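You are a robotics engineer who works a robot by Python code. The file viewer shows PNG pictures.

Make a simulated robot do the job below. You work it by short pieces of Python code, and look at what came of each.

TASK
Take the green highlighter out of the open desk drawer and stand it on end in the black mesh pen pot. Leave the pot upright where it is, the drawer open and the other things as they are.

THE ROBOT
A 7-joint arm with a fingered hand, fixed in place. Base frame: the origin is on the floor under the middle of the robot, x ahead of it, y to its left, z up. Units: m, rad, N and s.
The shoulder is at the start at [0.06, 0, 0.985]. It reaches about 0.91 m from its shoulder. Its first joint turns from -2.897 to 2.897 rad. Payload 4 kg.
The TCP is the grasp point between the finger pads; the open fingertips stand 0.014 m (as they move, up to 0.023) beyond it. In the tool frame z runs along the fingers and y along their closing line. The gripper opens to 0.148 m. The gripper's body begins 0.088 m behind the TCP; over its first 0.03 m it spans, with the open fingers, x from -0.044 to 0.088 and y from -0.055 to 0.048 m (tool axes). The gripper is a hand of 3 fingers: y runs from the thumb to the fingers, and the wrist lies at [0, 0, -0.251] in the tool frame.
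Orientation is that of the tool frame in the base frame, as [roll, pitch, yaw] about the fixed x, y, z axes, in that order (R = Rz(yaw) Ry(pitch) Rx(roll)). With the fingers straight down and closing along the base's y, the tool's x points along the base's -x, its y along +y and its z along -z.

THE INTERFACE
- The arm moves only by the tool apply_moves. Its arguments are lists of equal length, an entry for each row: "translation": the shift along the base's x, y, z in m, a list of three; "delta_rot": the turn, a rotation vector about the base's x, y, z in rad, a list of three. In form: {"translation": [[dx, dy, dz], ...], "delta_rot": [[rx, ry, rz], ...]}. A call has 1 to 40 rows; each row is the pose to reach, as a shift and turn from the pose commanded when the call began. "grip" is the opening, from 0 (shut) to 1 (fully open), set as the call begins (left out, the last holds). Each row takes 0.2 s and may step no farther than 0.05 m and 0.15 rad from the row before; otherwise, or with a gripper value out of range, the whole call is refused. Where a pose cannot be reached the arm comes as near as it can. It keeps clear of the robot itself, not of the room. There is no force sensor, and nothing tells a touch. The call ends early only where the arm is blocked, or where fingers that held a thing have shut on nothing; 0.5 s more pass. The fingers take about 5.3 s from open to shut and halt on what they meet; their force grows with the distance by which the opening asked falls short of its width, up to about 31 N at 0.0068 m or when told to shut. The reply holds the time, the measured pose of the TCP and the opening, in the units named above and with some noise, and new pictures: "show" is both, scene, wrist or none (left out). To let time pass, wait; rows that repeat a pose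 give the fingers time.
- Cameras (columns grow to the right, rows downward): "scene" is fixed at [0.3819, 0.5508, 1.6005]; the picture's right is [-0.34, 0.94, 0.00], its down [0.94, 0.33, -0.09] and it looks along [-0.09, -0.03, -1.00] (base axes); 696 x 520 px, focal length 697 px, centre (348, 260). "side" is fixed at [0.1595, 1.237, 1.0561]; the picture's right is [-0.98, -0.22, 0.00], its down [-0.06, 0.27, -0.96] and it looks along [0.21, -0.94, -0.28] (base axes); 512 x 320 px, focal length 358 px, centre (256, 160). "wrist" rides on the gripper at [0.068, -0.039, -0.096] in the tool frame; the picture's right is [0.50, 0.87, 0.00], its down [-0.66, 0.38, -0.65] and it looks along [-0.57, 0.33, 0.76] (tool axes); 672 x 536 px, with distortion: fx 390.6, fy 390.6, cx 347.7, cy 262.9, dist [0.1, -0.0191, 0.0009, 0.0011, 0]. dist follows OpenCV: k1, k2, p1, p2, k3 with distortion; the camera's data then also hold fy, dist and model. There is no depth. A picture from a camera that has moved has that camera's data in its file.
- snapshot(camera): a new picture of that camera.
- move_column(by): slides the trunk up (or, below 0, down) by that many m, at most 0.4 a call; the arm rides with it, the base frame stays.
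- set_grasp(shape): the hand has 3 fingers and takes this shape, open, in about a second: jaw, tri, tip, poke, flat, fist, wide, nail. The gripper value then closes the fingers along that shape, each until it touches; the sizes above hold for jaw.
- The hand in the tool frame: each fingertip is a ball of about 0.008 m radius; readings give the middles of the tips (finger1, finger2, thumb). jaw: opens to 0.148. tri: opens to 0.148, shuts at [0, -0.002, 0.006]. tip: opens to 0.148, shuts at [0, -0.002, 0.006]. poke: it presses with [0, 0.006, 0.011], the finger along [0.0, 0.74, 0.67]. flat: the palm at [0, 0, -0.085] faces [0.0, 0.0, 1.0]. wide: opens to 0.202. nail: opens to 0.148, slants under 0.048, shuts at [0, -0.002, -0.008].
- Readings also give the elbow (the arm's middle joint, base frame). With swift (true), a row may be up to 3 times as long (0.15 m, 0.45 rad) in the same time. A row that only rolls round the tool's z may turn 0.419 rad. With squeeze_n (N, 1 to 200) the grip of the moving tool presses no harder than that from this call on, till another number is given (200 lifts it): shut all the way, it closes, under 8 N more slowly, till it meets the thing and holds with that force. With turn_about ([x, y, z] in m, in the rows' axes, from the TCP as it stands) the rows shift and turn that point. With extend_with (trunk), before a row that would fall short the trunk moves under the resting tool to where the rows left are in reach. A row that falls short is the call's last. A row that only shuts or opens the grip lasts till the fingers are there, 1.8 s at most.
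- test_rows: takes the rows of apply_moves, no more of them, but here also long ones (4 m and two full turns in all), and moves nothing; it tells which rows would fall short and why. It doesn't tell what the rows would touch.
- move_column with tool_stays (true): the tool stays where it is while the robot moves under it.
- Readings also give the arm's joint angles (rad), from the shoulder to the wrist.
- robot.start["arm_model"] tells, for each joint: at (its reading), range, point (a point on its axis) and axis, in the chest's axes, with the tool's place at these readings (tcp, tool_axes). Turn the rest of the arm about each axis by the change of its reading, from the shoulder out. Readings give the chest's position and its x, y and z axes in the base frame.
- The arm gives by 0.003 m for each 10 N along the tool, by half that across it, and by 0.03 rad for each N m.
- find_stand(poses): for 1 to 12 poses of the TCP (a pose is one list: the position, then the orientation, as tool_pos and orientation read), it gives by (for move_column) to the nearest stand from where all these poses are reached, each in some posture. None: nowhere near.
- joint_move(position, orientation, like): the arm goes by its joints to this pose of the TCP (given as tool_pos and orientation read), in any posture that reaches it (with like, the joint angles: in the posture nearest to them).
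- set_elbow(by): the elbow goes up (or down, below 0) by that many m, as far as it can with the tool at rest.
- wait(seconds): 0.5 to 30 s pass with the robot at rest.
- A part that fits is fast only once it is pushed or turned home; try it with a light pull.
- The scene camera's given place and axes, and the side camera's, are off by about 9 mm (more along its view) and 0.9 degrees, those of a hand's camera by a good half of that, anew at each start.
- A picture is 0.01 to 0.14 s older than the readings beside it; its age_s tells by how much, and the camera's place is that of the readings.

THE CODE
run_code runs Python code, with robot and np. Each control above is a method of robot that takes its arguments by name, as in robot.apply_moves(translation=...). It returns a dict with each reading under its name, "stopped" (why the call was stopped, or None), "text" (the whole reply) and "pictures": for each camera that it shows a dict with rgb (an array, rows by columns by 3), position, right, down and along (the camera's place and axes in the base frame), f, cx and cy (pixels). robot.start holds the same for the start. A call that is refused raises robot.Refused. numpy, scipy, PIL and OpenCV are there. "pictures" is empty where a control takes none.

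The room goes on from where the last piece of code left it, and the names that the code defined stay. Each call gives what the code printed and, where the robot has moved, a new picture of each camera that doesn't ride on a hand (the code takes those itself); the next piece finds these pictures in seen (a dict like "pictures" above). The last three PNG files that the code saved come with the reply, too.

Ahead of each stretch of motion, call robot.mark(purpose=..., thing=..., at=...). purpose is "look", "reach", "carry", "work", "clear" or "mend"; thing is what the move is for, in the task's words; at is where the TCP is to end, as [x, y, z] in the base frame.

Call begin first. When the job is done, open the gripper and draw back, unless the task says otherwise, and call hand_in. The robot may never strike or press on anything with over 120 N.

Request:
begin()

```text
The code runs in /workdir/runs/start0.
time: 0.0
tool_pos: [0.1335, 0.3611, 0.9796]
orientation: [3.14, -0.001, 3.141]
width: 0.1479
shape: jaw
fingertips: [[0.0711, 0.0413, 0.0063], [-0.0708, 0.0409, 0.0056], [0.0003, -0.0822, 0.0069]]
joint angles: [-1.22, 0.059, 0.159, 1.901, -0.01, 1.182, -0.188]
elbow: [0.0735, 0.0507, 1.3171]
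trunk travel left (down, up): [-0.42, 0.17]
chest position: [-0.0001, 0.0008, 0.9849]
chest axes: [[1.0, -0.0002, 0.0], [0.0002, 1.0, -0.0001], [0.0, 0.0001, 1.0]]
at 0 s; pictures: scene, side
```

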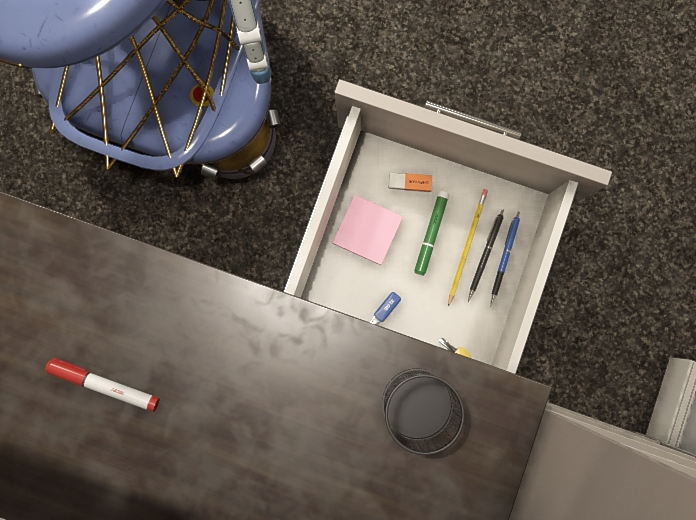

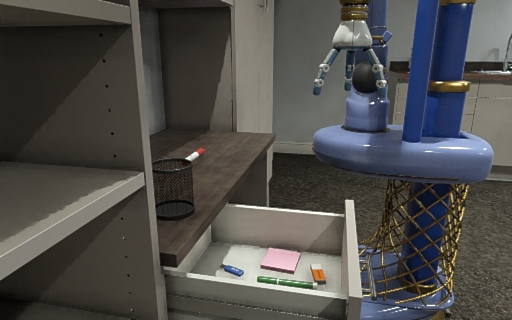

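```python
from PIL import Image
import cv2, json
S=robot.start
print(S.keys())
print({k:v for k,v in S.items() if k not in ('pictures','text')})
for k,p in S['pictures'].items():
    print(k,{a:b for a,b in p.items() if a!='rgb'})
sc=S['pictures']['scene']; sd=S['pictures']['side']
def crop(p,box,s,name):
    im=Image.fromarray(np.asarray(p['rgb']).astype(np.uint8)).crop(box)
    im=im.resize((im.width*s,im.height*s),Image.BICUBIC); im.save(name)
crop(sc,(320,150,540,470),4,'a.png')
crop(sd,(130,130,380,320),5,'b.png')
w=robot.snapshot(camera='wrist')
wp=w['pictures']['wrist']
print({a:b for a,b in wp.items() if a!='rgb'})
Image.fromarray(wp['rgb']).save('c.png')
```

```text
dict_keys(['stopped', 'text', 'time', 'tool_pos', 'orientation', 'width', 'shape', 'fingertips', 'joint angles', 'elbow', 'trunk travel left (down, up)', 'chest position', 'chest axes', 'pictures', 'arm_model'])
{'stopped': None, 'time': 0.0, 'tool_pos': [0.1335, 0.3611, 0.9796], 'orientation': [3.14, -0.001, 3.141], 'width': 0.1479, 'shape': 'jaw', 'fingertips': [[0.0711, 0.0413, 0.0063], [-0.0708, 0.0409, 0.0056], [0.0003, -0.0822, 0.0069]], 'joint angles': [-1.22, 0.059, 0.159, 1.901, -0.01, 1.182, -0.188], 'elbow': [0.0735, 0.0507, 1.3171], 'trunk travel left (down, up)': [-0.42, 0.17], 'chest position': [-0.0001, 0.0008, 0.9849], 'chest axes': [[1.0, -0.0002, 0.0], [0.0002, 1.0, -0.0001], [0.0, 0.0001, 1.0]], 'arm_model': {'at': [-1.21981, 0.05917, 0.1583, 1.90136, -0.00995, 1.18176, -0.18884], 'range': [[-2.86234, 2.86234], [-1.46608, 2.05949], [-2.56563, 2.56563], [0.03491, 2.56563], [-2.86234, 2.86234], [-2.00713, 2.00713], [-3.00197, 3.00197]], 'point': [[0.06, -0.0001, -0.1617], [0.06, -0.0001, 0.0002], [0.0621, 0.0055, 0.101], [0.0739, 0.0543, 0.3341], [0.0948, 0.1619, 0.3286], [0.1331, 0.3617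, 0.2452], [0.1331, 0.3617, 0.1752]], 'axis': [[0.0, 0.0001, -1.0], [-0.939, 0.3438, 0.0001], [0.0204, 0.0555, 0.9983], [-0.9814, 0.1917, 0.0094], [0.1739, 0.9088, -0.3792], [-0.9822, 0.188, 0.0001], [-0.0001, 0.0001, -1.0]], 'slides': [False, False, False, False, False, False, False], 'tcp': [0.1331, 0.3618, -0.0055], 'tool_axes': [[-1.0, 0.0003, 0.0001], [0.0003, 1.0, 0.0001], [-0.0001, 0.0001, -1.0]]}}
scene {'position': array([0.3819, 0.5508, 1.6005]), 'right': array([-0.3351,  0.9422,  0.    ]), 'down': array([ 0.9382,  0.3337, -0.0916]), 'along': array([-0.0863, -0.0307, -0.9958]), 'f': 697.3, 'cx': 348.0, 'cy': 260.0, 'age_s': 0.031}
wrist {'position': array([0.0662, 0.3245, 1.0755]), 'right': array([-5.013e-01,  8.653e-01, -1.000e-04]), 'down': array([0.6558, 0.38  , 0.6524]), 'along': array([ 0.5645,  0.3269, -0.7579]), 'f': 390.6, 'cx': 347.7, 'cy': 262.9, 'fy': 390.6, 'dist': array([ 0.1   , -0.0191,  0.0009,  0.0011,  0.    ]), 'model': 'radial', 'age_s': 0.039}
side {'position': array([0.1595, 1.237 , 1.0561]), 'right': array([-0.9759, -0.2184,  0.    ]), 'down': array([-0.0614,  0.2744, -0.9596]), 'along': array([ 0.2096, -0.9365, -0.2812]), 'f': 358.3, 'cx': 256.0, 'cy': 160.0, 'age_s': 0.041}
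{'position': array([0.0662, 0.3245, 1.0755]), 'right': array([-5.013e-01,  8.653e-01, -1.000e-04]), 'down': array([0.6558, 0.38  , 0.6524]), 'along': array([ 0.5645,  0.3269, -0.7579]), 'f': 390.6, 'cx': 347.7, 'cy': 262.9, 'fy': 390.6, 'dist': array([ 0.1   , -0.0191,  0.0009,  0.0011,  0.    ]), 'model': 'radial', 'age_s': 0.039}
at 0 s; pictures: a.png, b.png, c.png
```

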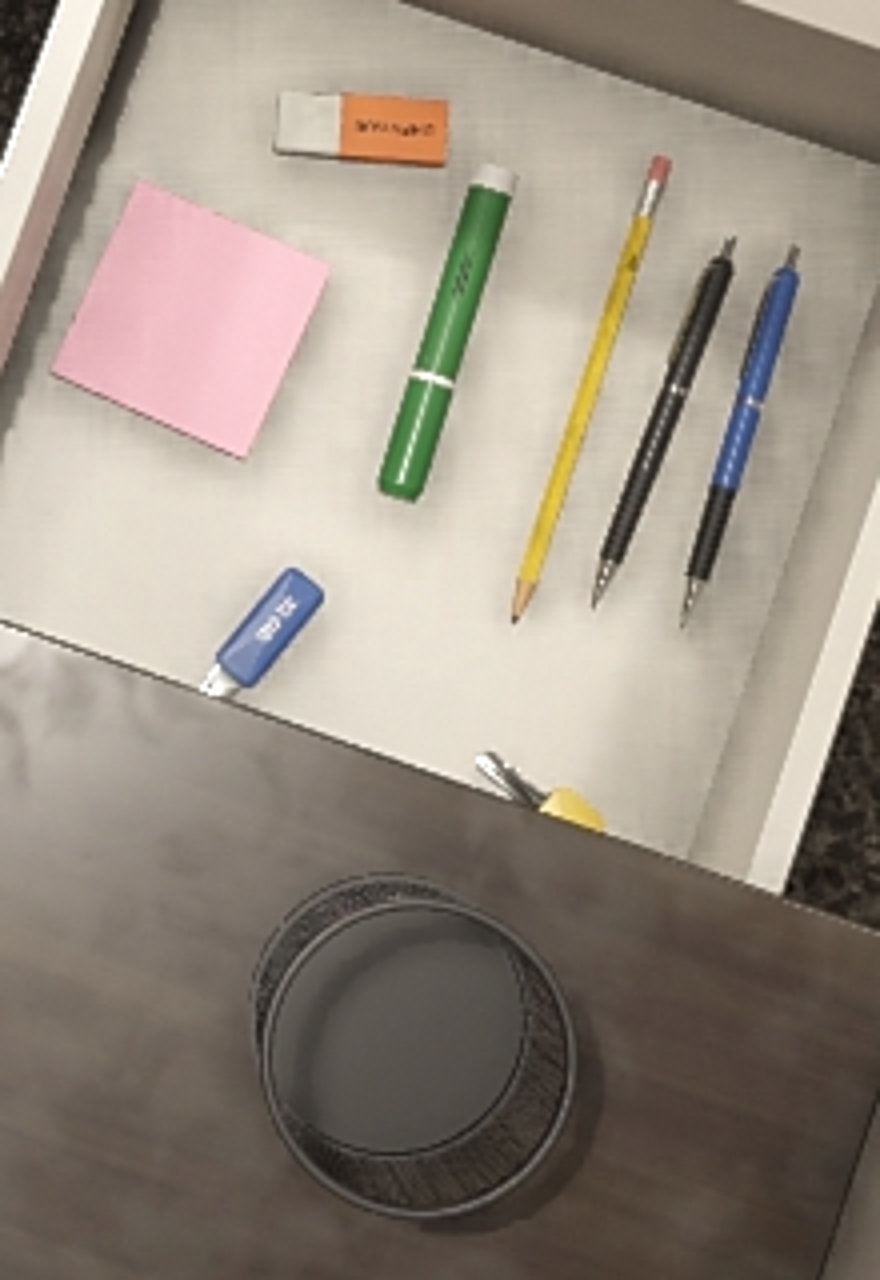

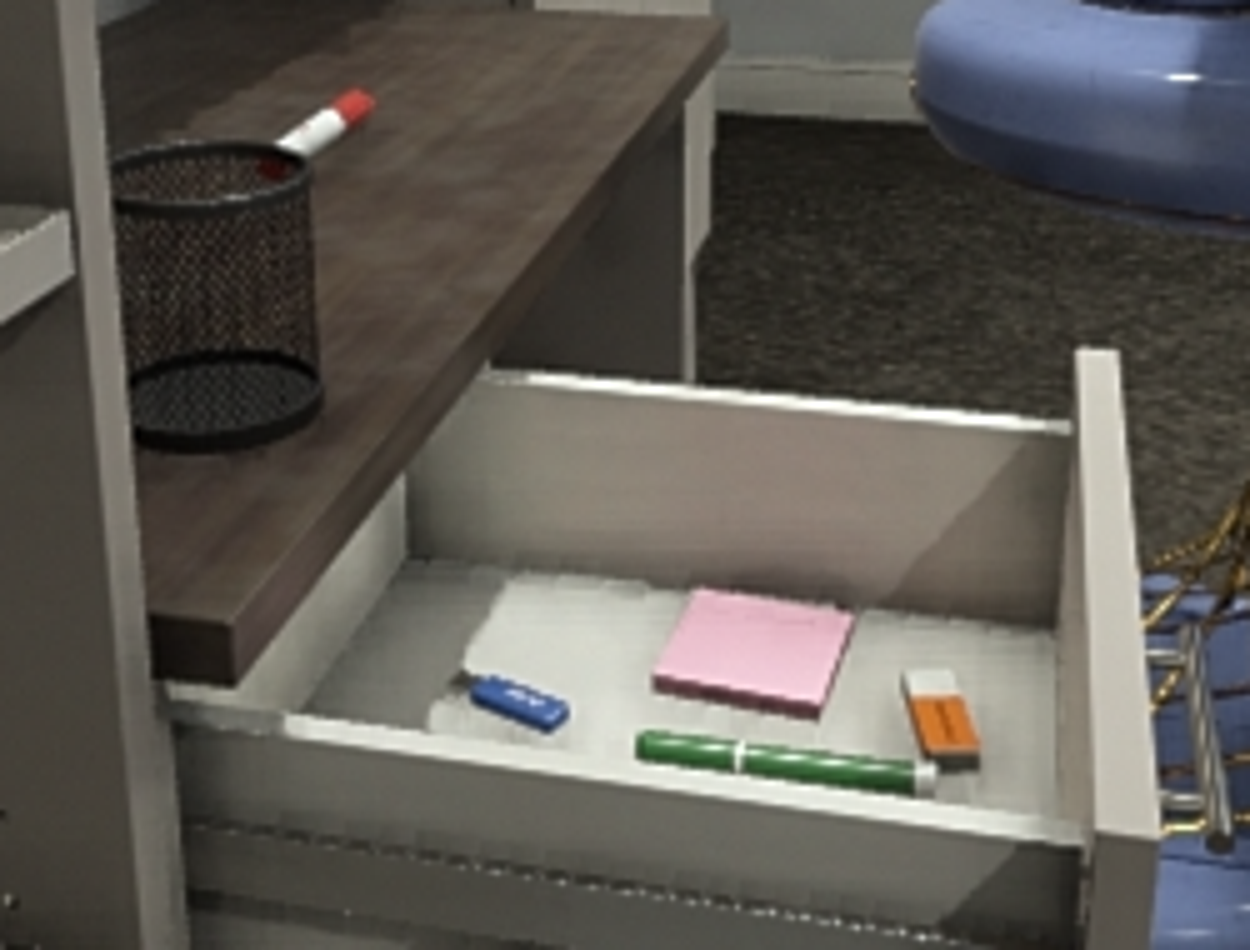

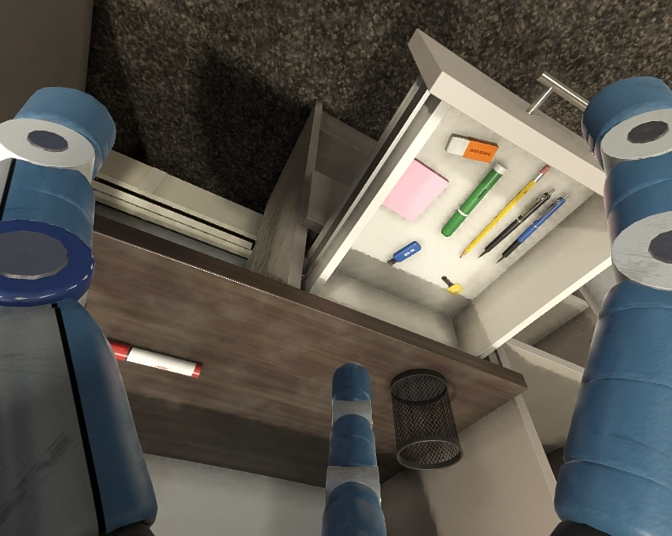

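```python
wp0=wp
crop(wp,(370,110,590,310),5,'a.png')
crop(wp,(360,320,560,490),5,'b.png')
crop(sd,(100,0,420,320),3,'c.png')
def ray(p,u,v):
    if 'dist' in p:
        K=np.array([[p['f'],0,p['cx']],[0,p['fy'],p['cy']],[0,0,1]])
        x,y=cv2.undistortPoints(np.array([[[u,v]]],float),K,np.array(p['dist']))[0,0]
    else:
        x=(u-p['cx'])/p['f']; y=(v-p['cy'])/p['f']
    d=x*np.array(p['right'])+y*np.array(p['down'])+np.array(p['along'])
    return np.array(p['position']),d/np.linalg.norm(d)
def tri(*rs):
    A=np.zeros((3,3));b=np.zeros(3)
    for o,d in rs:
        M=np.eye(3)-np.outer(d,d);A+=M;b+=M@o
    X=np.linalg.solve(A,b)
    return X,[np.linalg.norm(np.cross(X-o,d)) for o,d in rs]
def onz(p,u,v,z):
    o,d=ray(p,u,v);return o+d*(z-o[2])/d[2]
def proj(p,X):
    q=np.asarray(X)-p['position']; c=np.array([q@p['right'],q@p['down'],q@p['along']])
    if 'dist' in p:
        K=np.array([[p['f'],0,p['cx']],[0,p['fy'],p['cy']],[0,0,1]])
        return cv2.projectPoints(c[None],np.zeros(3),np.zeros(3),K,np.array(p['dist']))[0][0,0]
    return np.array([p['cx']+p['f']*c[0]/c[2],p['cy']+p['f']*c[1]/c[2]])
np.set_printoptions(precision=4,suppress=True)
A=lambda u,v:(320+u/4-.5,150+v/4-.5)
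B=lambda u,v:(130+u/5-.5,130+v/5-.5)
for n,a,b in [('cap',(398,497),(638,747)),('tail',(497,168),(937,779)),('ring',(432,378),(741,752)),('pink1',(139,180),(854,611)),('pink2',(330,266),(820,706)),('pink3',(245,459),(654,675)),('pink4',(52,370),(695,589)),('er',(447,100),(980,753)),('er2',(446,164),(925,755)),('potrim',(419,1060),(208,178)),('potbase',(389,1013),(222,402))]:
    print(n,*tri(ray(sc,*A(*a)),ray(sd,*B(*b))))
print('deskcorner',*tri(ray(sc,550,386),ray(sd,*B(233,620))))
print('front',*tri(ray(sc,339,80),ray(sd,*B(1117,350))))
print('front2',*tri(ray(sc,612,172),ray(sd,*B(1157,838))))
```

```text
cap [0.2882 0.6229 0.6226] [np.float64(0.0063789018678287015), np.float64(0.006378901867828529)]
tail [0.1676 0.6173 0.6232] [np.float64(0.007903511319738852), np.float64(0.007903511319738777)]
ring [0.2457 0.6202 0.6252] [np.float64(0.00724432524197281), np.float64(0.007244325241972852)]
pink1 [0.2132 0.4991 0.623 ] [np.float64(0.006966118215159126), np.float64(0.006966118215159097)]
pink2 [0.2194 0.5733 0.6199] [np.float64(0.007364039340528751), np.float64(0.0073640393405287555)]
pink3 [0.2933 0.5678 0.6206] [np.float64(0.006309378679551431), np.float64(0.006309378679551405)]
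pink4 [0.2879 0.4934 0.6215] [np.float64(0.007718819848027165), np.float64(0.007718819848027189)]
er [0.1508 0.5927 0.6211] [np.float64(0.008832107774871346), np.float64(0.008832107774871385)]
er2 [0.1726 0.6    0.6217] [np.float64(0.008589927559324001), np.float64(0.008589927559323998)]
potrim [0.4459 0.6581 0.8623] [np.float64(0.002492377367784676), np.float64(0.0024923773677847324)]
potbase [0.4447 0.6588 0.7736] [np.float64(0.0038541763613379526), np.float64(0.0038541763613381304)]
deskcorner [0.3746 0.8002 0.7723] [np.float64(0.004441091447743277), np.float64(0.004441091447743379)]
front [0.102  0.4372 0.738 ] [np.float64(0.007317091830691783), np.float64(0.007317091830691802)]
front2 [0.1022 0.7986 0.742 ] [np.float64(0.009075551727171493), np.float64(0.009075551727171536)]
at 0 s; pictures: a.png, b.png, c.png
```

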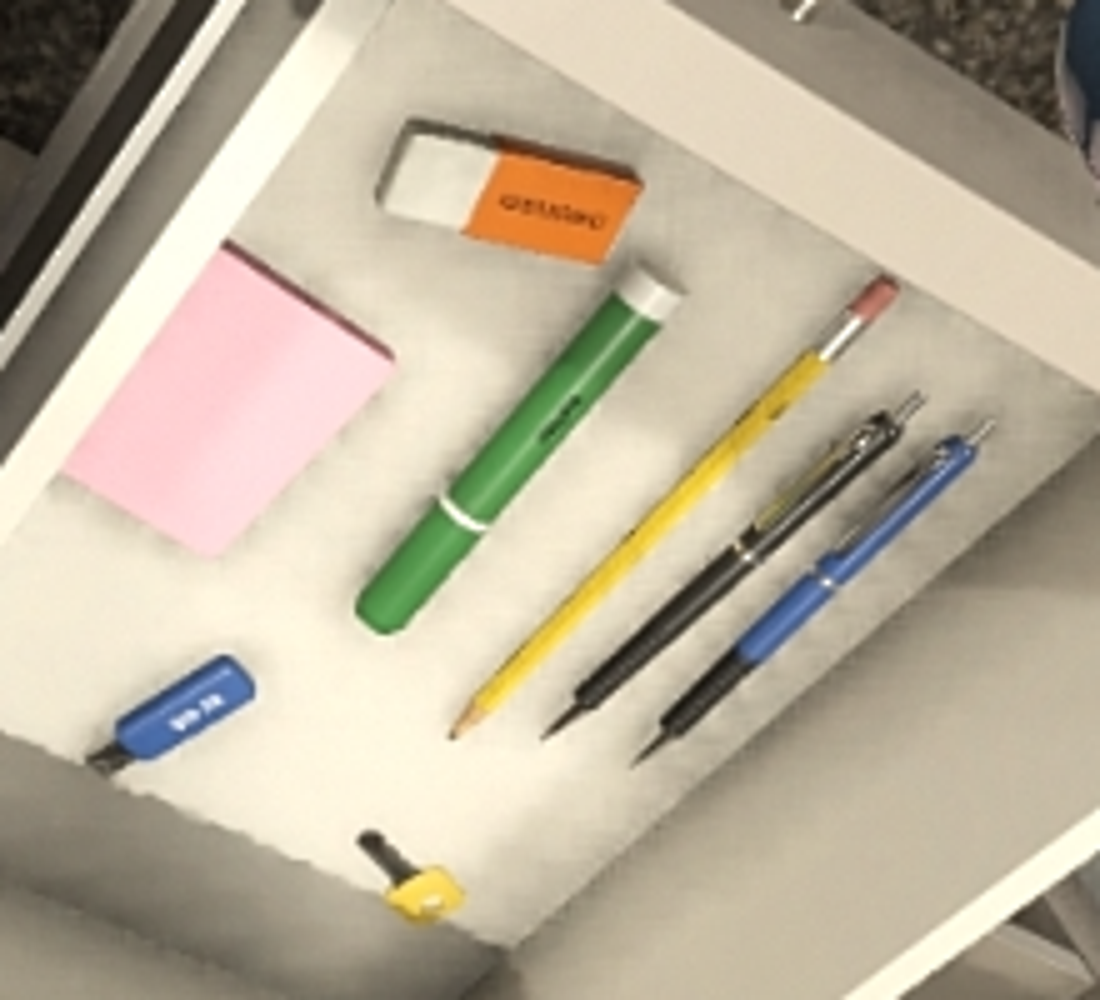

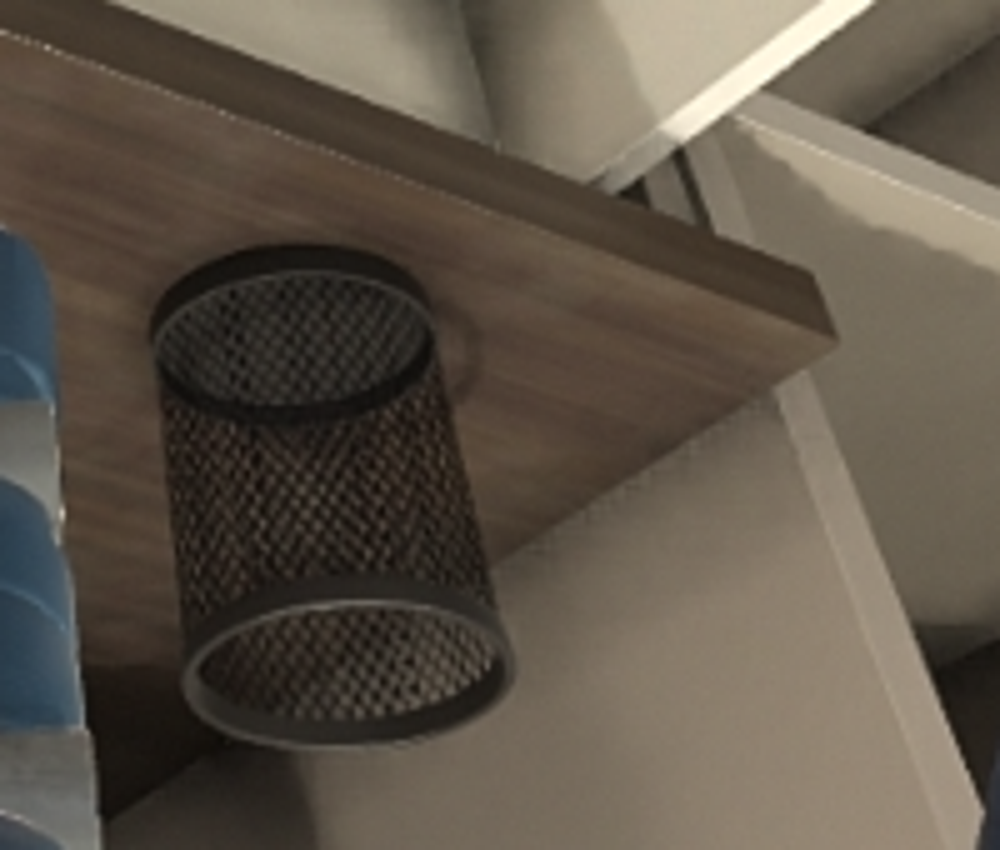

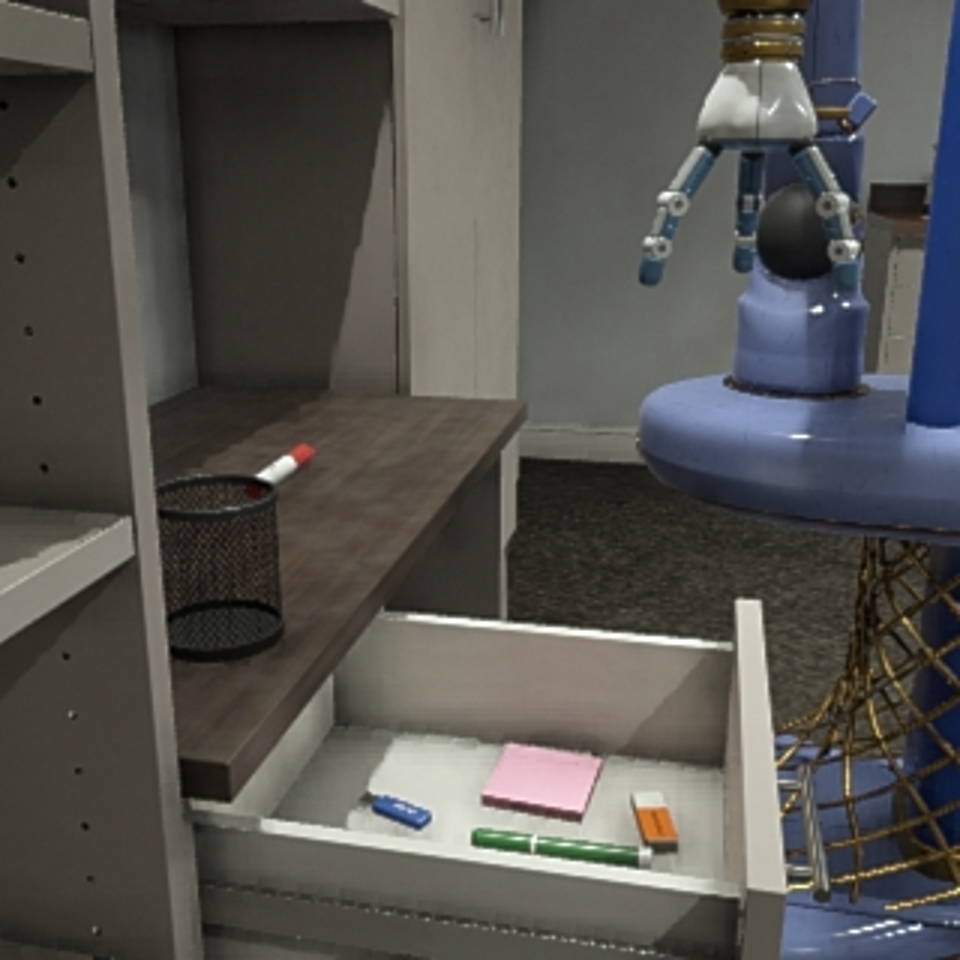

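```python
from scipy.spatial.transform import Rotation as Rot
from scipy.optimize import least_squares
WA=lambda u,v:(370+u/5-.5,110+v/5-.5)
WB=lambda u,v:(360+u/5-.5,320+v/5-.5)
C=lambda u,v:(100+u/3-.5,v/3-.5)
obs={
'ring':{'sc':A(431.5,379.5),'sd':B(739.5,757),'w0':WA(464.5,512)},
'tail':{'sc':A(497,170),'sd':B(936,779),'w0':WA(661,281)},
'cap':{'sc':A(398,497),'sd':B(638,745),'w0':WA(374,617)},
'pink1':{'sc':A(139,180),'sd':B(854,611)},
'pink2':{'sc':A(330,266),'sd':B(820,706),'w0':WA(396,359)},
'pink3':{'sc':A(245,459),'sd':B(654,675),'w0':WA(213,559)},
'pink4':{'sc':A(52,370),'sd':B(695,589)},
'er':{'sc':A(447,100),'sd':B(980,753),'w0':WA(641,186)},
'er2':{'sc':A(446,164),'sd':B(925,755),'w0':WA(600,265)},
'pencil':{'sc':A(514,622),'w0':WA(452,739)},
'blk':{'sc':A(594,607),'w0':WA(543,739)},
'blu':{'sc':A(683,628),'w0':WA(633,767)},
'blkt':{'sc':A(732,238),'w0':WA(921,394)},
'blut':{'sc':A(796,246),'w0':WA(992,421)},
'desk':{'sc':(550,386),'sd':B(233,620),'w0':WB(837,340)},
'rim':{'sc':A(419,1060),'sd':B(208,178),'w0':WB(349,672)},
'front':{'sc':(339,80),'sd':B(1117,350),'w0':(441,70)},
'front2':{'sc':(612,172),'sd':B(1157,838)},
}
def Rof(r): return Rot.from_euler('xyz',r['orientation']).as_matrix()
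def tips(r): return np.array(r['tool_pos'])+np.array(r['fingertips'])@Rof(r).T
T0=tips(S)
known=[('sd',T0[1],C(650,273)),('sd',T0[2],C(743,262)),('sd',T0[0],C(846,277)),('sc',T0[1],(260.5,74)),('w0',T0[1],(351,380))]
cams={'sc':sc,'sd':sd,'w0':wp0}
def adj(p,d):
    q=dict(p);M=np.array([p['right'],p['down'],p['along']]).T
    q['position']=p['position']+M@d[:3]
    M2=M@Rot.from_rotvec(d[3:]).as_matrix()
    q['right'],q['down'],q['along']=M2.T
    return q
def ba():
    names=list(obs)
    X0=np.array([tri(*[ray(cams[c],*uv) for c,uv in obs[n].items()])[0] for n in names])
    def cc(x): return {c:adj(p,x[0:6] if c.startswith('sc') else x[6:12] if c.startswith('sd') else x[12:18]) for c,p in cams.items()}
    sig=np.array([.005,.005,.008,.009,.009,.009]*2+[.003,.003,.004,.005,.005,.005])
    def res(x):
        cs=cc(x);X=x[18:].reshape(-1,3);r=[x[:18]/sig]
        for n,P in zip(names,X):
            for c,uv in obs[n].items(): r.append((proj(cs[c],P)-uv)/(0.8 if c[0]=='w' else 0.6))
        for c,P,uv in known: r.append((proj(cs[c],P)-uv)/(2.5 if c[0]=='w' else 1.0))
        return np.concatenate(r)
    s=least_squares(res,np.r_[np.zeros(18),X0.ravel()],loss='soft_l1',x_scale=0.01)
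    cov=np.linalg.inv(s.jac.T@s.jac);sdv=np.sqrt(np.diag(cov))[18:].reshape(-1,3)
    print('cost',s.cost,s.x[:18].reshape(3,6))
    P=dict(zip(names,s.x[18:].reshape(-1,3)))
    for n,e in zip(names,sdv): print(n,P[n],e)
    return P,cc(s.x),s.x[:18].reshape(3,6)
P,cs,dc=ba()
for x in (0.24,0.258):
    print(robot.find_stand(poses=[[x,0.625,0.62,np.pi,0,np.pi]])['text'])
print(robot.test_rows(translation=[[0.125,0.264,-0.2],[0.125,0.264,-0.36]],delta_rot=[[0,0,0.04]]*2)['text'])
crop(sc,(200,0,320,110),6,'a.png')
```

```text
cost 12.938135467698245 [[ 0.0014  0.0007  0.0163 -0.0122 -0.0065  0.0026]
 [ 0.0035  0.0018 -0.0047 -0.0049 -0.0033  0.0002]
 [-0.0021 -0.0005 -0.0033  0.0011 -0.0012  0.0173]]
ring [0.2521 0.6174 0.6104] [0.0022 0.0029 0.0038]
tail [0.1739 0.6148 0.6105] [0.002  0.003  0.0038]
cap [0.2945 0.6194 0.6101] [0.0024 0.003  0.004 ]
pink1 [0.2192 0.4972 0.6116] [0.002  0.0023 0.004 ]
pink2 [0.225  0.5709 0.6076] [0.002  0.0026 0.0039]
pink3 [0.2997 0.5651 0.609 ] [0.0023 0.0026 0.0039]
pink4 [0.2934 0.4909 0.6103] [0.0023 0.0023 0.0042]
er [0.1568 0.591  0.6102] [0.002  0.0029 0.004 ]
er2 [0.1781 0.5978 0.6098] [0.002  0.0028 0.0038]
pencil [0.3222 0.6728 0.6047] [0.0027 0.0035 0.0045]
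blk [0.3081 0.6973 0.6052] [0.0026 0.0037 0.0045]
blu [0.3043 0.7293 0.6047] [0.0027 0.004  0.0046]
blkt [0.1681 0.7018 0.6051] [0.0023 0.0037 0.0045]
blut [0.1643 0.7233 0.6075] [0.0024 0.0039 0.0045]
desk [0.3815 0.7955 0.7616] [0.0029 0.0041 0.0028]
rim [0.4514 0.6551 0.8567] [0.003  0.0029 0.0022]
front [0.1077 0.4369 0.7279] [0.0016 0.0018 0.0028]
front2 [0.1066 0.7956 0.7299] [0.0023 0.0042 0.003 ]
by: None
by: None
would fall short: row 2 (row 2: the arm is stretched; short by 0.008 m and 0.0 rad; the last pose is in reach with the trunk moved by -0.05 m; with extend_with the robot looks for a place from which the rows are in reach)
fingertips at the last pose, as now bent (base frame): [[0.185, 0.664, 0.614], [0.327, 0.67, 0.614], [0.261, 0.544, 0.614]]
at 0 s; pictures: scene, side, a.png
```

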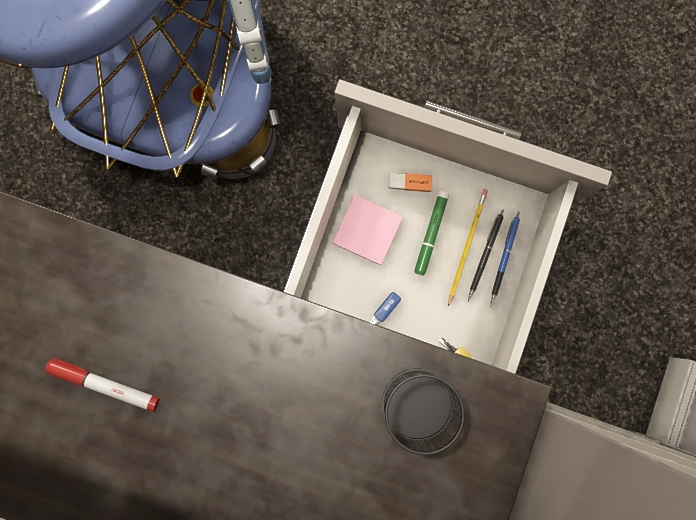

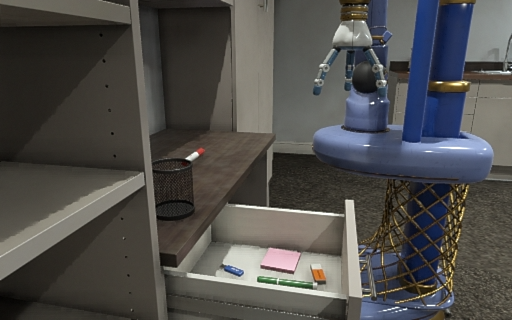

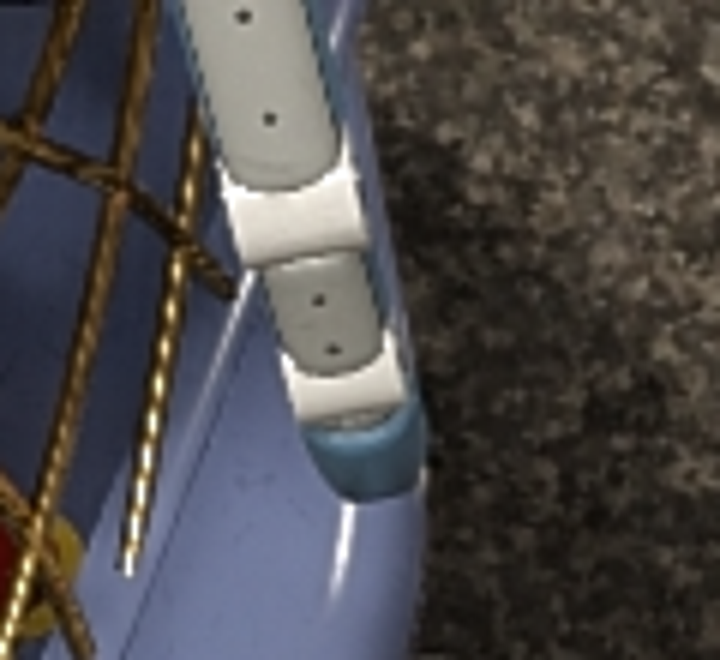

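```python
R0=Rot.from_euler('xyz',[np.pi,0,np.pi])
def pose(p,R): return list(map(float,p))+list(map(float,R.as_euler('xyz')))
yaw=np.arctan2(*(P['cap']-P['tail'])[[1,0]]);print(yaw)
def Rg(t): return Rot.from_euler('z',yaw)*Rot.from_euler('x',np.radians(t))*R0
def Rp(az,down): return Rot.from_euler('z',np.radians(az))*Rot.from_euler('y',-np.radians(90-down))*R0
for t in (0,2,4,6,8):
    print(t,Rg(t).apply([0,0,1]),robot.find_stand(poses=[pose([0.26,0.622,0.612],Rg(t))])['text'],robot.find_stand(poses=[pose([0.26,0.622,0.612],Rg(t)),pose([0.26,0.622,0.70],Rg(t)),pose([0.46,0.665,0.88],Rp(50,20)),pose([0.46,0.665,0.99],Rp(50,15))])['text'])
for az in (30,40,50,60):
    print(az,robot.find_stand(poses=[pose([0.46,0.665,0.88],Rp(az,20)),pose([0.46,0.665,0.99],Rp(az,20))])['text'])
for uv in [(165,0),(130,35),(90,57),(40,67)]: print(onz(sc,*uv,0.77))
am=S['arm_model']
def fk(q):
    T=np.eye(4);pts=[]
    for a,p,ax,qq in zip(am['at'],am['point'],am['axis'],q):
        p=np.array(p);pts.append(T[:3,:3]@p+T[:3,3])
        R=Rot.from_rotvec(np.array(ax)/np.linalg.norm(ax)*(qq-a)).as_matrix()
        M=np.eye(4);M[:3,:3]=R;M[:3,3]=p-R@p;T=T@M
    return T[:3,:3]@am['tcp']+T[:3,3],T[:3,:3]@np.array(am['tool_axes']).T,np.array(pts)
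for e in (0.035,0.1,0.2,0.3,0.4,0.5,0.6,0.7,0.8):
    q=list(am['at']);q[3]=e;pts=fk(q)[2];print(e,np.linalg.norm(pts[5]-pts[1]))
```

```text
0.037763065349988696
0 [-0.  0. -1.] by: None by: None
2 [-0.0013  0.0349 -0.9994] by: None by: None
4 [-0.0026  0.0697 -0.9976] by: None by: None
6 [-0.0039  0.1045 -0.9945] by: -0.1 by: None
8 [-0.0053  0.1391 -0.9903] by: -0.1 by: -0.1
30 by: 0.0
40 by: 0.0
50 by: 0.0
60 by: 0.0
[0.0812 0.2033 0.77  ]
[0.1376 0.1787 0.77  ]
[0.1801 0.1425 0.77  ]
[0.2125 0.0893 0.77  ]
0.035 0.6611716876574186
0.1 0.6628167946626058
0.2 0.663980949963818
0.3 0.6634861512294676
0.4 0.6613336366621528
0.5 0.6575287928449008
0.6 0.6520811414567022
0.7 0.6450043158011354
0.8 0.6363160272255404
at 0 s; pictures: scene, side
```

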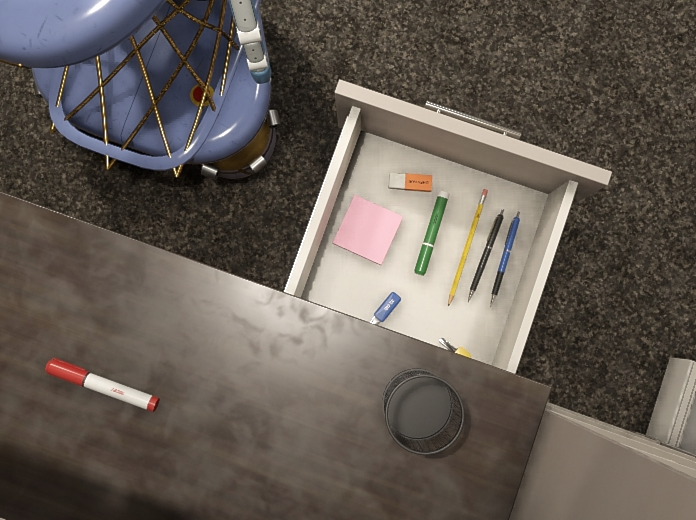

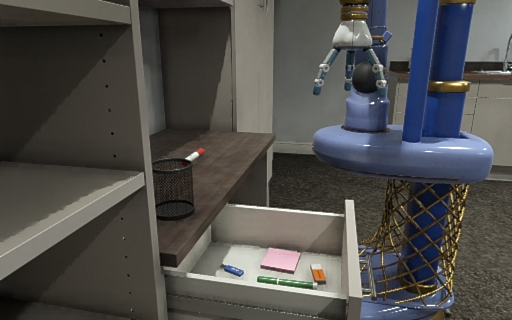

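```python
def brief(r):
    print({k:r[k] for k in ('stopped','time','tool_pos','orientation','width','fingertips','joint angles','elbow','chest position') if k in r})
def rows(ps,Rs):
    return dict(translation=[list(map(float,p-cmd_p)) for p in ps],delta_rot=[list(map(float,(R*cmd_R.inv()).as_rotvec())) for R in Rs])
def go(ps,Rs,**kw):
    global cmd_p,cmd_R,last
    r=robot.apply_moves(**rows(ps,Rs),**kw)
    cmd_p,cmd_R=np.array(ps[-1],float),Rs[-1];last=r
    print(r['text']);return r
def bez(cp,s):
    cp=[np.array(c,float) for c in cp]
    while len(cp)>1: cp=[a*(1-s)+b*s for a,b in zip(cp,cp[1:])]
    return cp[0]
def slerp(Ra,Rb,s): return Rot.from_rotvec((Rb*Ra.inv()).as_rotvec()*s)*Ra
def ease(n):
    t=np.arange(1,n+1)/n;return 0.35*t+0.65*(3*t*t-2*t**3)
robot.mark(purpose='reach',thing='green highlighter',at=[0.26,0.622,0.613])
r=robot.set_grasp(shape='nail');brief(r)
r=robot.move_column(by=-0.1);brief(r)
cmd_p=np.array(r['tool_pos']);cmd_R=Rot.from_euler('xyz',r['orientation'])
r1=r;wp1=robot.snapshot(camera='wrist')['pictures']['wrist'];sd1=robot.snapshot(camera='side')['pictures']['side'];sc1=robot.snapshot(camera='scene')['pictures']['scene']
ss=ease(17)
ps=[bez([cmd_p,[0.26,0.615,0.85],[0.26,0.620,0.665]],s) for s in ss];Rs=[slerp(cmd_R,Rg(2.5),min(1,s*1.3)) for s in ss]
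t=robot.test_rows(**rows(ps,Rs));print(t['text'])
if 'would fall short: row' not in t['text']:
    r2=go(ps,Rs,grip=0.046/0.148)
    wp2=robot.snapshot(camera='wrist')['pictures']['wrist']
    crop(wp1,(0,0,672,536),2,'a.png');crop(wp2,(0,0,672,536),2,'b.png')
```

```text
{'stopped': None, 'time': 0.9, 'tool_pos': [0.1334, 0.3612, 0.9796], 'orientation': [3.14, -0.001, 3.141], 'width': 0.1479, 'fingertips': [[0.0711, 0.0413, 0.0063], [-0.0708, 0.0409, 0.0056], [0.0003, -0.0822, 0.0069]], 'joint angles': [-1.22, 0.059, 0.159, 1.901, -0.01, 1.182, -0.188], 'elbow': [0.0735, 0.0507, 1.3171], 'chest position': [-0.0001, 0.0008, 0.9849]}
{'stopped': None, 'time': 2.7, 'tool_pos': [0.1333, 0.3619, 0.8805], 'orientation': [3.14, -0.001, 3.141], 'width': 0.1479, 'fingertips': [[0.0711, 0.0413, 0.0063], [-0.0708, 0.0409, 0.0056], [0.0003, -0.0822, 0.0069]], 'joint angles': [-1.208, 0.059, 0.171, 1.901, -0.01, 1.182, -0.188], 'elbow': [0.0758, 0.0553, 1.2193], 'chest position': [-0.0002, -0.0001, 0.8848]}
every row is in reach
fingertips at the last pose, as now bent (base frame): [[0.187, 0.658, 0.66], [0.329, 0.664, 0.66], [0.263, 0.538, 0.655]]
time: 6.4
tool_pos: [0.2596, 0.6193, 0.6638]
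orientation: [3.105, 0.003, -3.109]
width: 0.0471
shape: nail
fingertips: [[0.0266, 0.0168, -0.0078], [-0.0272, 0.0167, -0.0079], [0.0003, -0.0306, -0.0082]]
joint angles: [-1.204, 1.166, 0.147, 0.742, -0.133, 1.203, -0.3]
elbow: [0.1713, 0.305, 0.9871]
joints allow a turn about the tool's z of: [3.491, -2.793]
trunk travel left (down, up): [-0.32, 0.27]
chest position: [-0.0002, 0.0, 0.8848]
chest axes: [[1.0, 0.0, 0.0], [0.0, 1.0, -0.0003], [0.0, 0.0003, 1.0]]
at 6 s; pictures: scene, side, a.png, b.png
```

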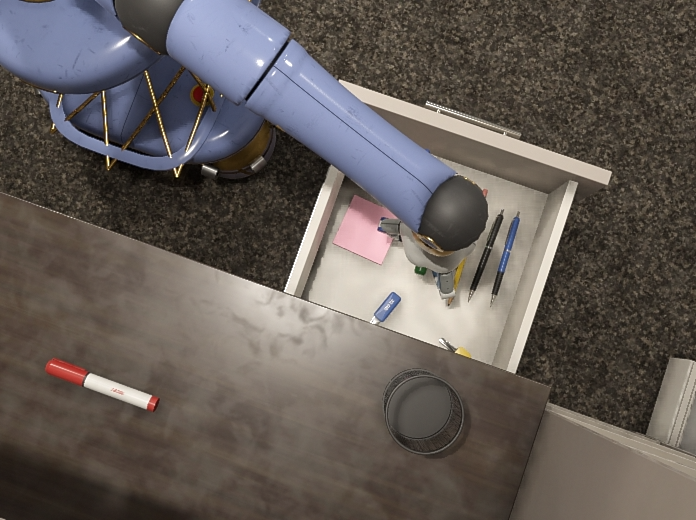

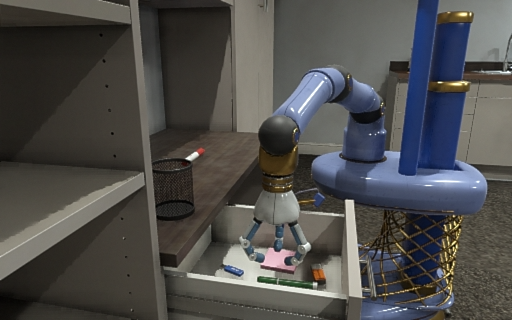

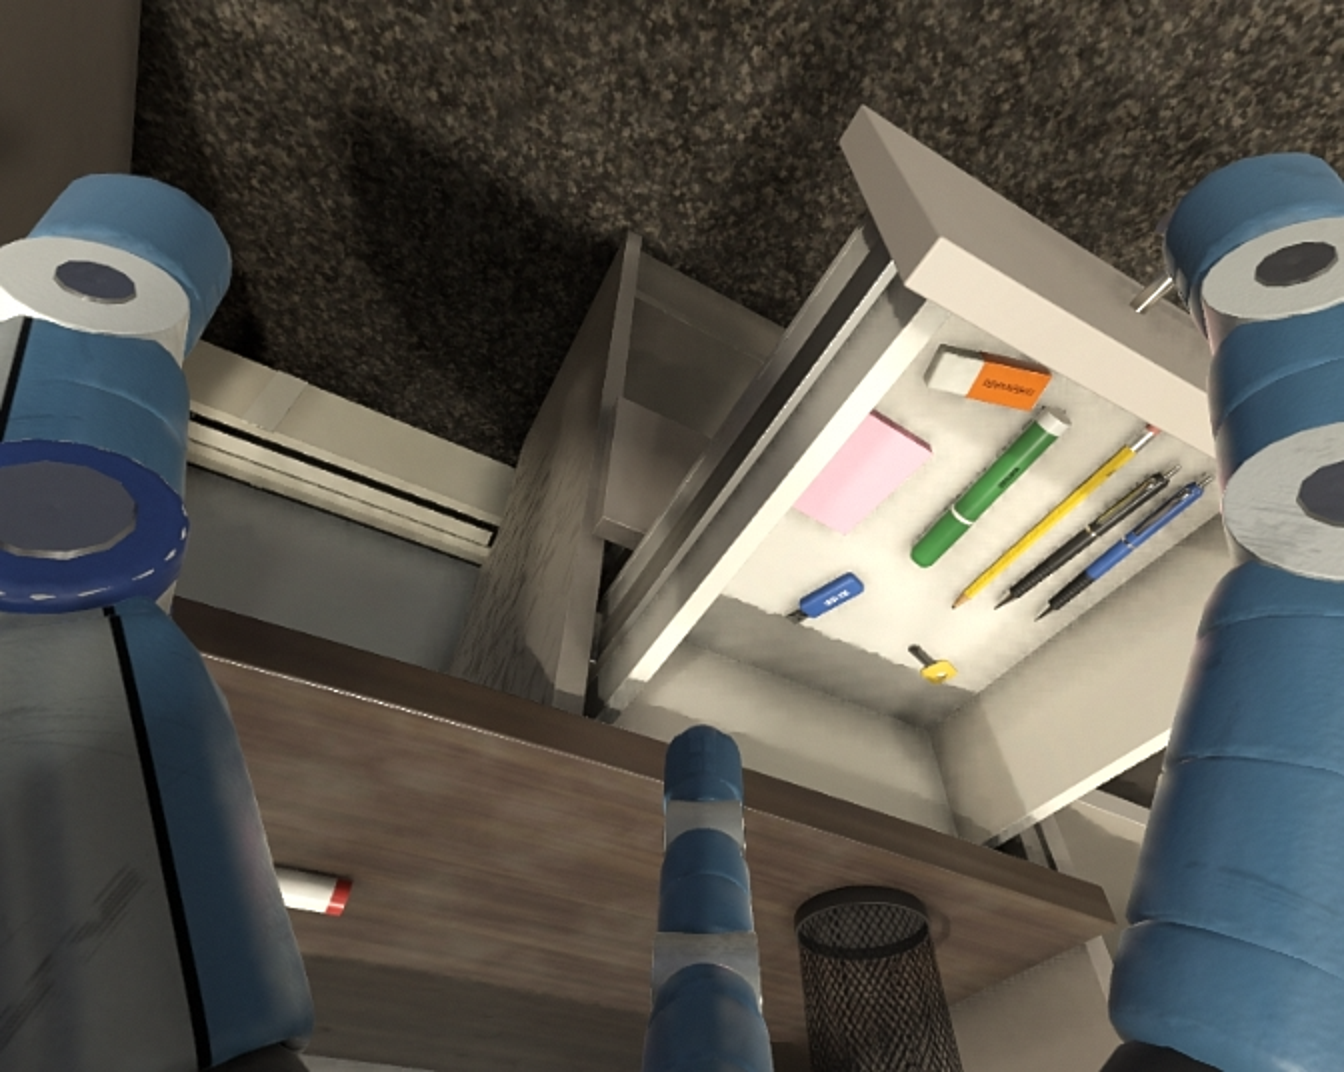

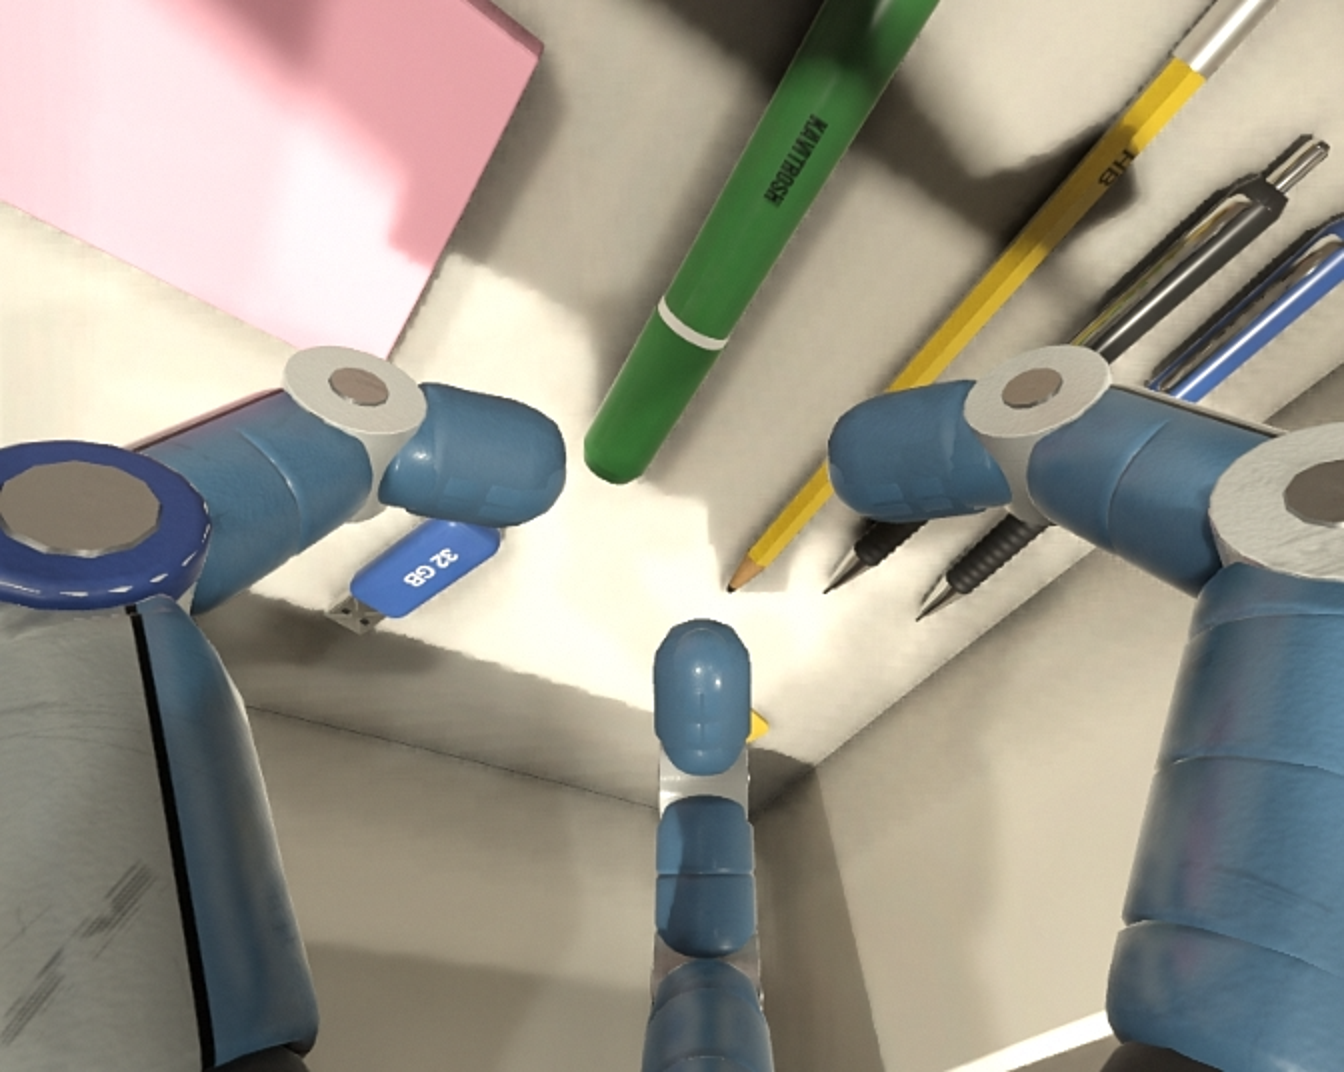

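```python
H=lambda u,v:(u/2-.5,v/2-.5)
cams['w1']=wp1;cams['w2']=wp2
for n,uv in {'ring':(693.5,323.5),'pink2':(540,59),'pink3':(388,358),'pencil':(729,592),'blk':(824,593),'blu':(917,620),'blkt':(1319,144)}.items(): obs[n]['w2']=H(*uv)
for n,uv in {'ring':(961,516),'pink2':(932,453),'pink3':(842,533),'er':(1050,376),'er2':(1029,410),'pencil':(953,608),'blk':(995,609),'blu':(1035,619),'desk':(1116,922),'front':(940,237),'tail':(1059,417),'cap':(920,558)}.items(): obs[n]['w1']=H(*uv)
T2=tips(r2)
print([proj(wp2,t)*2+1 for t in T2])
known=known[:5]+[('w2',T2[0],H(884,463)),('w2',T2[1],H(702,666)),('w2',T2[2],H(510,470))]
P,cs,dc=ba()
print([proj(cs['w2'],t)*2+1 for t in T2])
for n in obs: print(n,{c:np.round(proj(cs[c],P[n])-uv,1).tolist() for c,uv in obs[n].items()})
zc=P['ring'][2]
for a,b in [((662,302),(725,345)),((824,0),(939,0)),((587,437),(645,472))]:
    pa,pb=onz(cs['w2'],*H(*a),zc),onz(cs['w2'],*H(*b),zc);print(pa,pb,(pa+pb)/2)
o,d1=ray(cs['w2'],*H(662,302));o,d2=ray(cs['w2'],*H(725,345));print('dia',np.linalg.norm(d1-d2)*np.linalg.norm(P['ring']-o))
print('pad foot',tri(ray(cs['w2'],*H(543,44)),(P['pink2'],np.array([0,0,1.]))))
crop(seen['side'],(220,170,360,300),8,'a.png')
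print([(proj(cs['sd'],t)+.5-[220,170])*8 for t in T2])
```

```text
[array([893.3498, 464.5591]), array([695.7995, 679.2726]), array([495.0627, 461.1265])]
cost 42.58614548217588 [[ 0.0081 -0.0009  0.0104 -0.0166 -0.0147 -0.0007]
 [ 0.0045  0.0033 -0.0093 -0.003  -0.007   0.0034]
 [ 0.0002 -0.0006 -0.0074 -0.0048 -0.0078  0.0038]]
ring [0.2547 0.6176 0.6087] [0.0011 0.0009 0.0019]
tail [0.1757 0.6145 0.6077] [0.0011 0.0012 0.0018]
cap [0.297  0.6197 0.6079] [0.0013 0.0012 0.002 ]
pink1 [0.2216 0.4963 0.6093] [0.0014 0.0012 0.0023]
pink2 [0.2278 0.5708 0.6064] [0.001  0.0008 0.0019]
pink3 [0.3018 0.5651 0.6011] [0.0014 0.0009 0.0023]
pink4 [0.2964 0.4903 0.6084] [0.0016 0.0012 0.0024]
er [0.159  0.5905 0.6079] [0.0012 0.0013 0.0022]
er2 [0.1802 0.5974 0.6072] [0.0011 0.0012 0.0019]
pencil [0.325  0.673  0.6042] [0.0014 0.0012 0.0019]
blk [0.3109 0.6974 0.6048] [0.0014 0.0014 0.0019]
blu [0.3068 0.7299 0.6039] [0.0014 0.0015 0.002 ]
blkt [0.1689 0.7021 0.6023] [0.0009 0.0017 0.0022]
blut [0.1652 0.724  0.6034] [0.0012 0.0017 0.0028]
desk [0.3827 0.7983 0.7609] [0.0016 0.0017 0.0018]
rim [0.453  0.6578 0.859 ] [0.0017 0.0018 0.002 ]
front [0.1086 0.4361 0.7266] [0.001  0.0009 0.0014]
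front2 [0.1068 0.7968 0.7278] [0.0012 0.0017 0.0022]
[array([885.507 , 467.9723]), array([701.3811, 670.7283]), array([513.0593, 466.5078])]
ring {'sc': [-0.1, 0.3], 'sd': [-0.0, -0.2], 'w0': [-0.1, 0.3], 'w2': [-0.1, -0.0], 'w1': [1.4, -0.6]}
tail {'sc': [-0.3, -0.1], 'sd': [-0.4, 0.1], 'w0': [-0.0, 0.2], 'w1': [0.5, -0.2]}
cap {'sc': [-0.2, -0.3], 'sd': [-0.0, 0.5], 'w0': [-0.2, 0.4], 'w1': [0.2, 0.3]}
pink1 {'sc': [0.0, -0.2], 'sd': [-0.3, 0.0]}
pink2 {'sc': [0.2, 0.1], 'sd': [-0.2, -0.2], 'w0': [-0.5, 1.0], 'w2': [0.0, -0.1], 'w1': [0.3, -1.0]}
pink3 {'sc': [0.2, -0.3], 'sd': [0.1, 2.4], 'w0': [-0.4, -3.2], 'w2': [-0.4, 1.5], 'w1': [1.9, -3.9]}
pink4 {'sc': [-0.0, 0.3], 'sd': [0.7, -0.0]}
er {'sc': [0.2, 0.8], 'sd': [-0.2, -0.7], 'w0': [-0.4, -0.2], 'w1': [0.7, -0.6]}
er2 {'sc': [0.0, 0.4], 'sd': [0.2, -0.2], 'w0': [-0.5, 0.1], 'w1': [0.5, -0.3]}
pencil {'sc': [-0.2, -0.0], 'w0': [-0.6, 0.4], 'w2': [0.2, -0.1], 'w1': [0.3, 0.1]}
blk {'sc': [-0.5, 0.1], 'w0': [-0.5, 0.5], 'w2': [0.4, -0.1], 'w1': [0.3, -0.0]}
blu {'sc': [0.0, -0.1], 'w0': [-0.9, 0.6], 'w2': [0.1, -0.5], 'w1': [0.3, 0.9]}
blkt {'sc': [0.3, -0.5], 'w0': [-0.1, 0.2], 'w2': [-0.1, 0.0]}
blut {'sc': [-0.0, 0.0], 'w0': [0.1, -0.0]}
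desk {'sc': [0.0, 0.1], 'sd': [0.5, 0.5], 'w0': [-0.9, 0.1], 'w1': [0.2, 0.7]}
rim {'sc': [0.6, -0.2], 'sd': [-0.5, -1.1], 'w0': [-1.9, -0.6]}
front {'sc': [-0.0, -0.3], 'sd': [-0.4, 0.1], 'w0': [0.3, 0.7], 'w1': [-0.2, -0.4]}
front2 {'sc': [-0.0, 0.1], 'sd': [0.1, -0.0]}
[0.2539 0.6094 0.6087] [0.2555 0.6262 0.6087] [0.2547 0.6178 0.6087]
[0.1963 0.6067 0.6087] [0.187  0.6227 0.6087] [0.1916 0.6147 0.6087]
[0.2927 0.6111 0.6087] [0.2951 0.6281 0.6087] [0.2939 0.6196 0.6087]
dia 0.01603389776387848
pad foot (array([0.2278, 0.5706, 0.5973]), [np.float64(0.0002599618799796375), np.float64(0.0002599618799797501)])
[array([544.5273, 718.894 ]), array([326.8289, 695.6767]), array([463.5275, 614.5495])]
at 6 s; pictures: a.png
```

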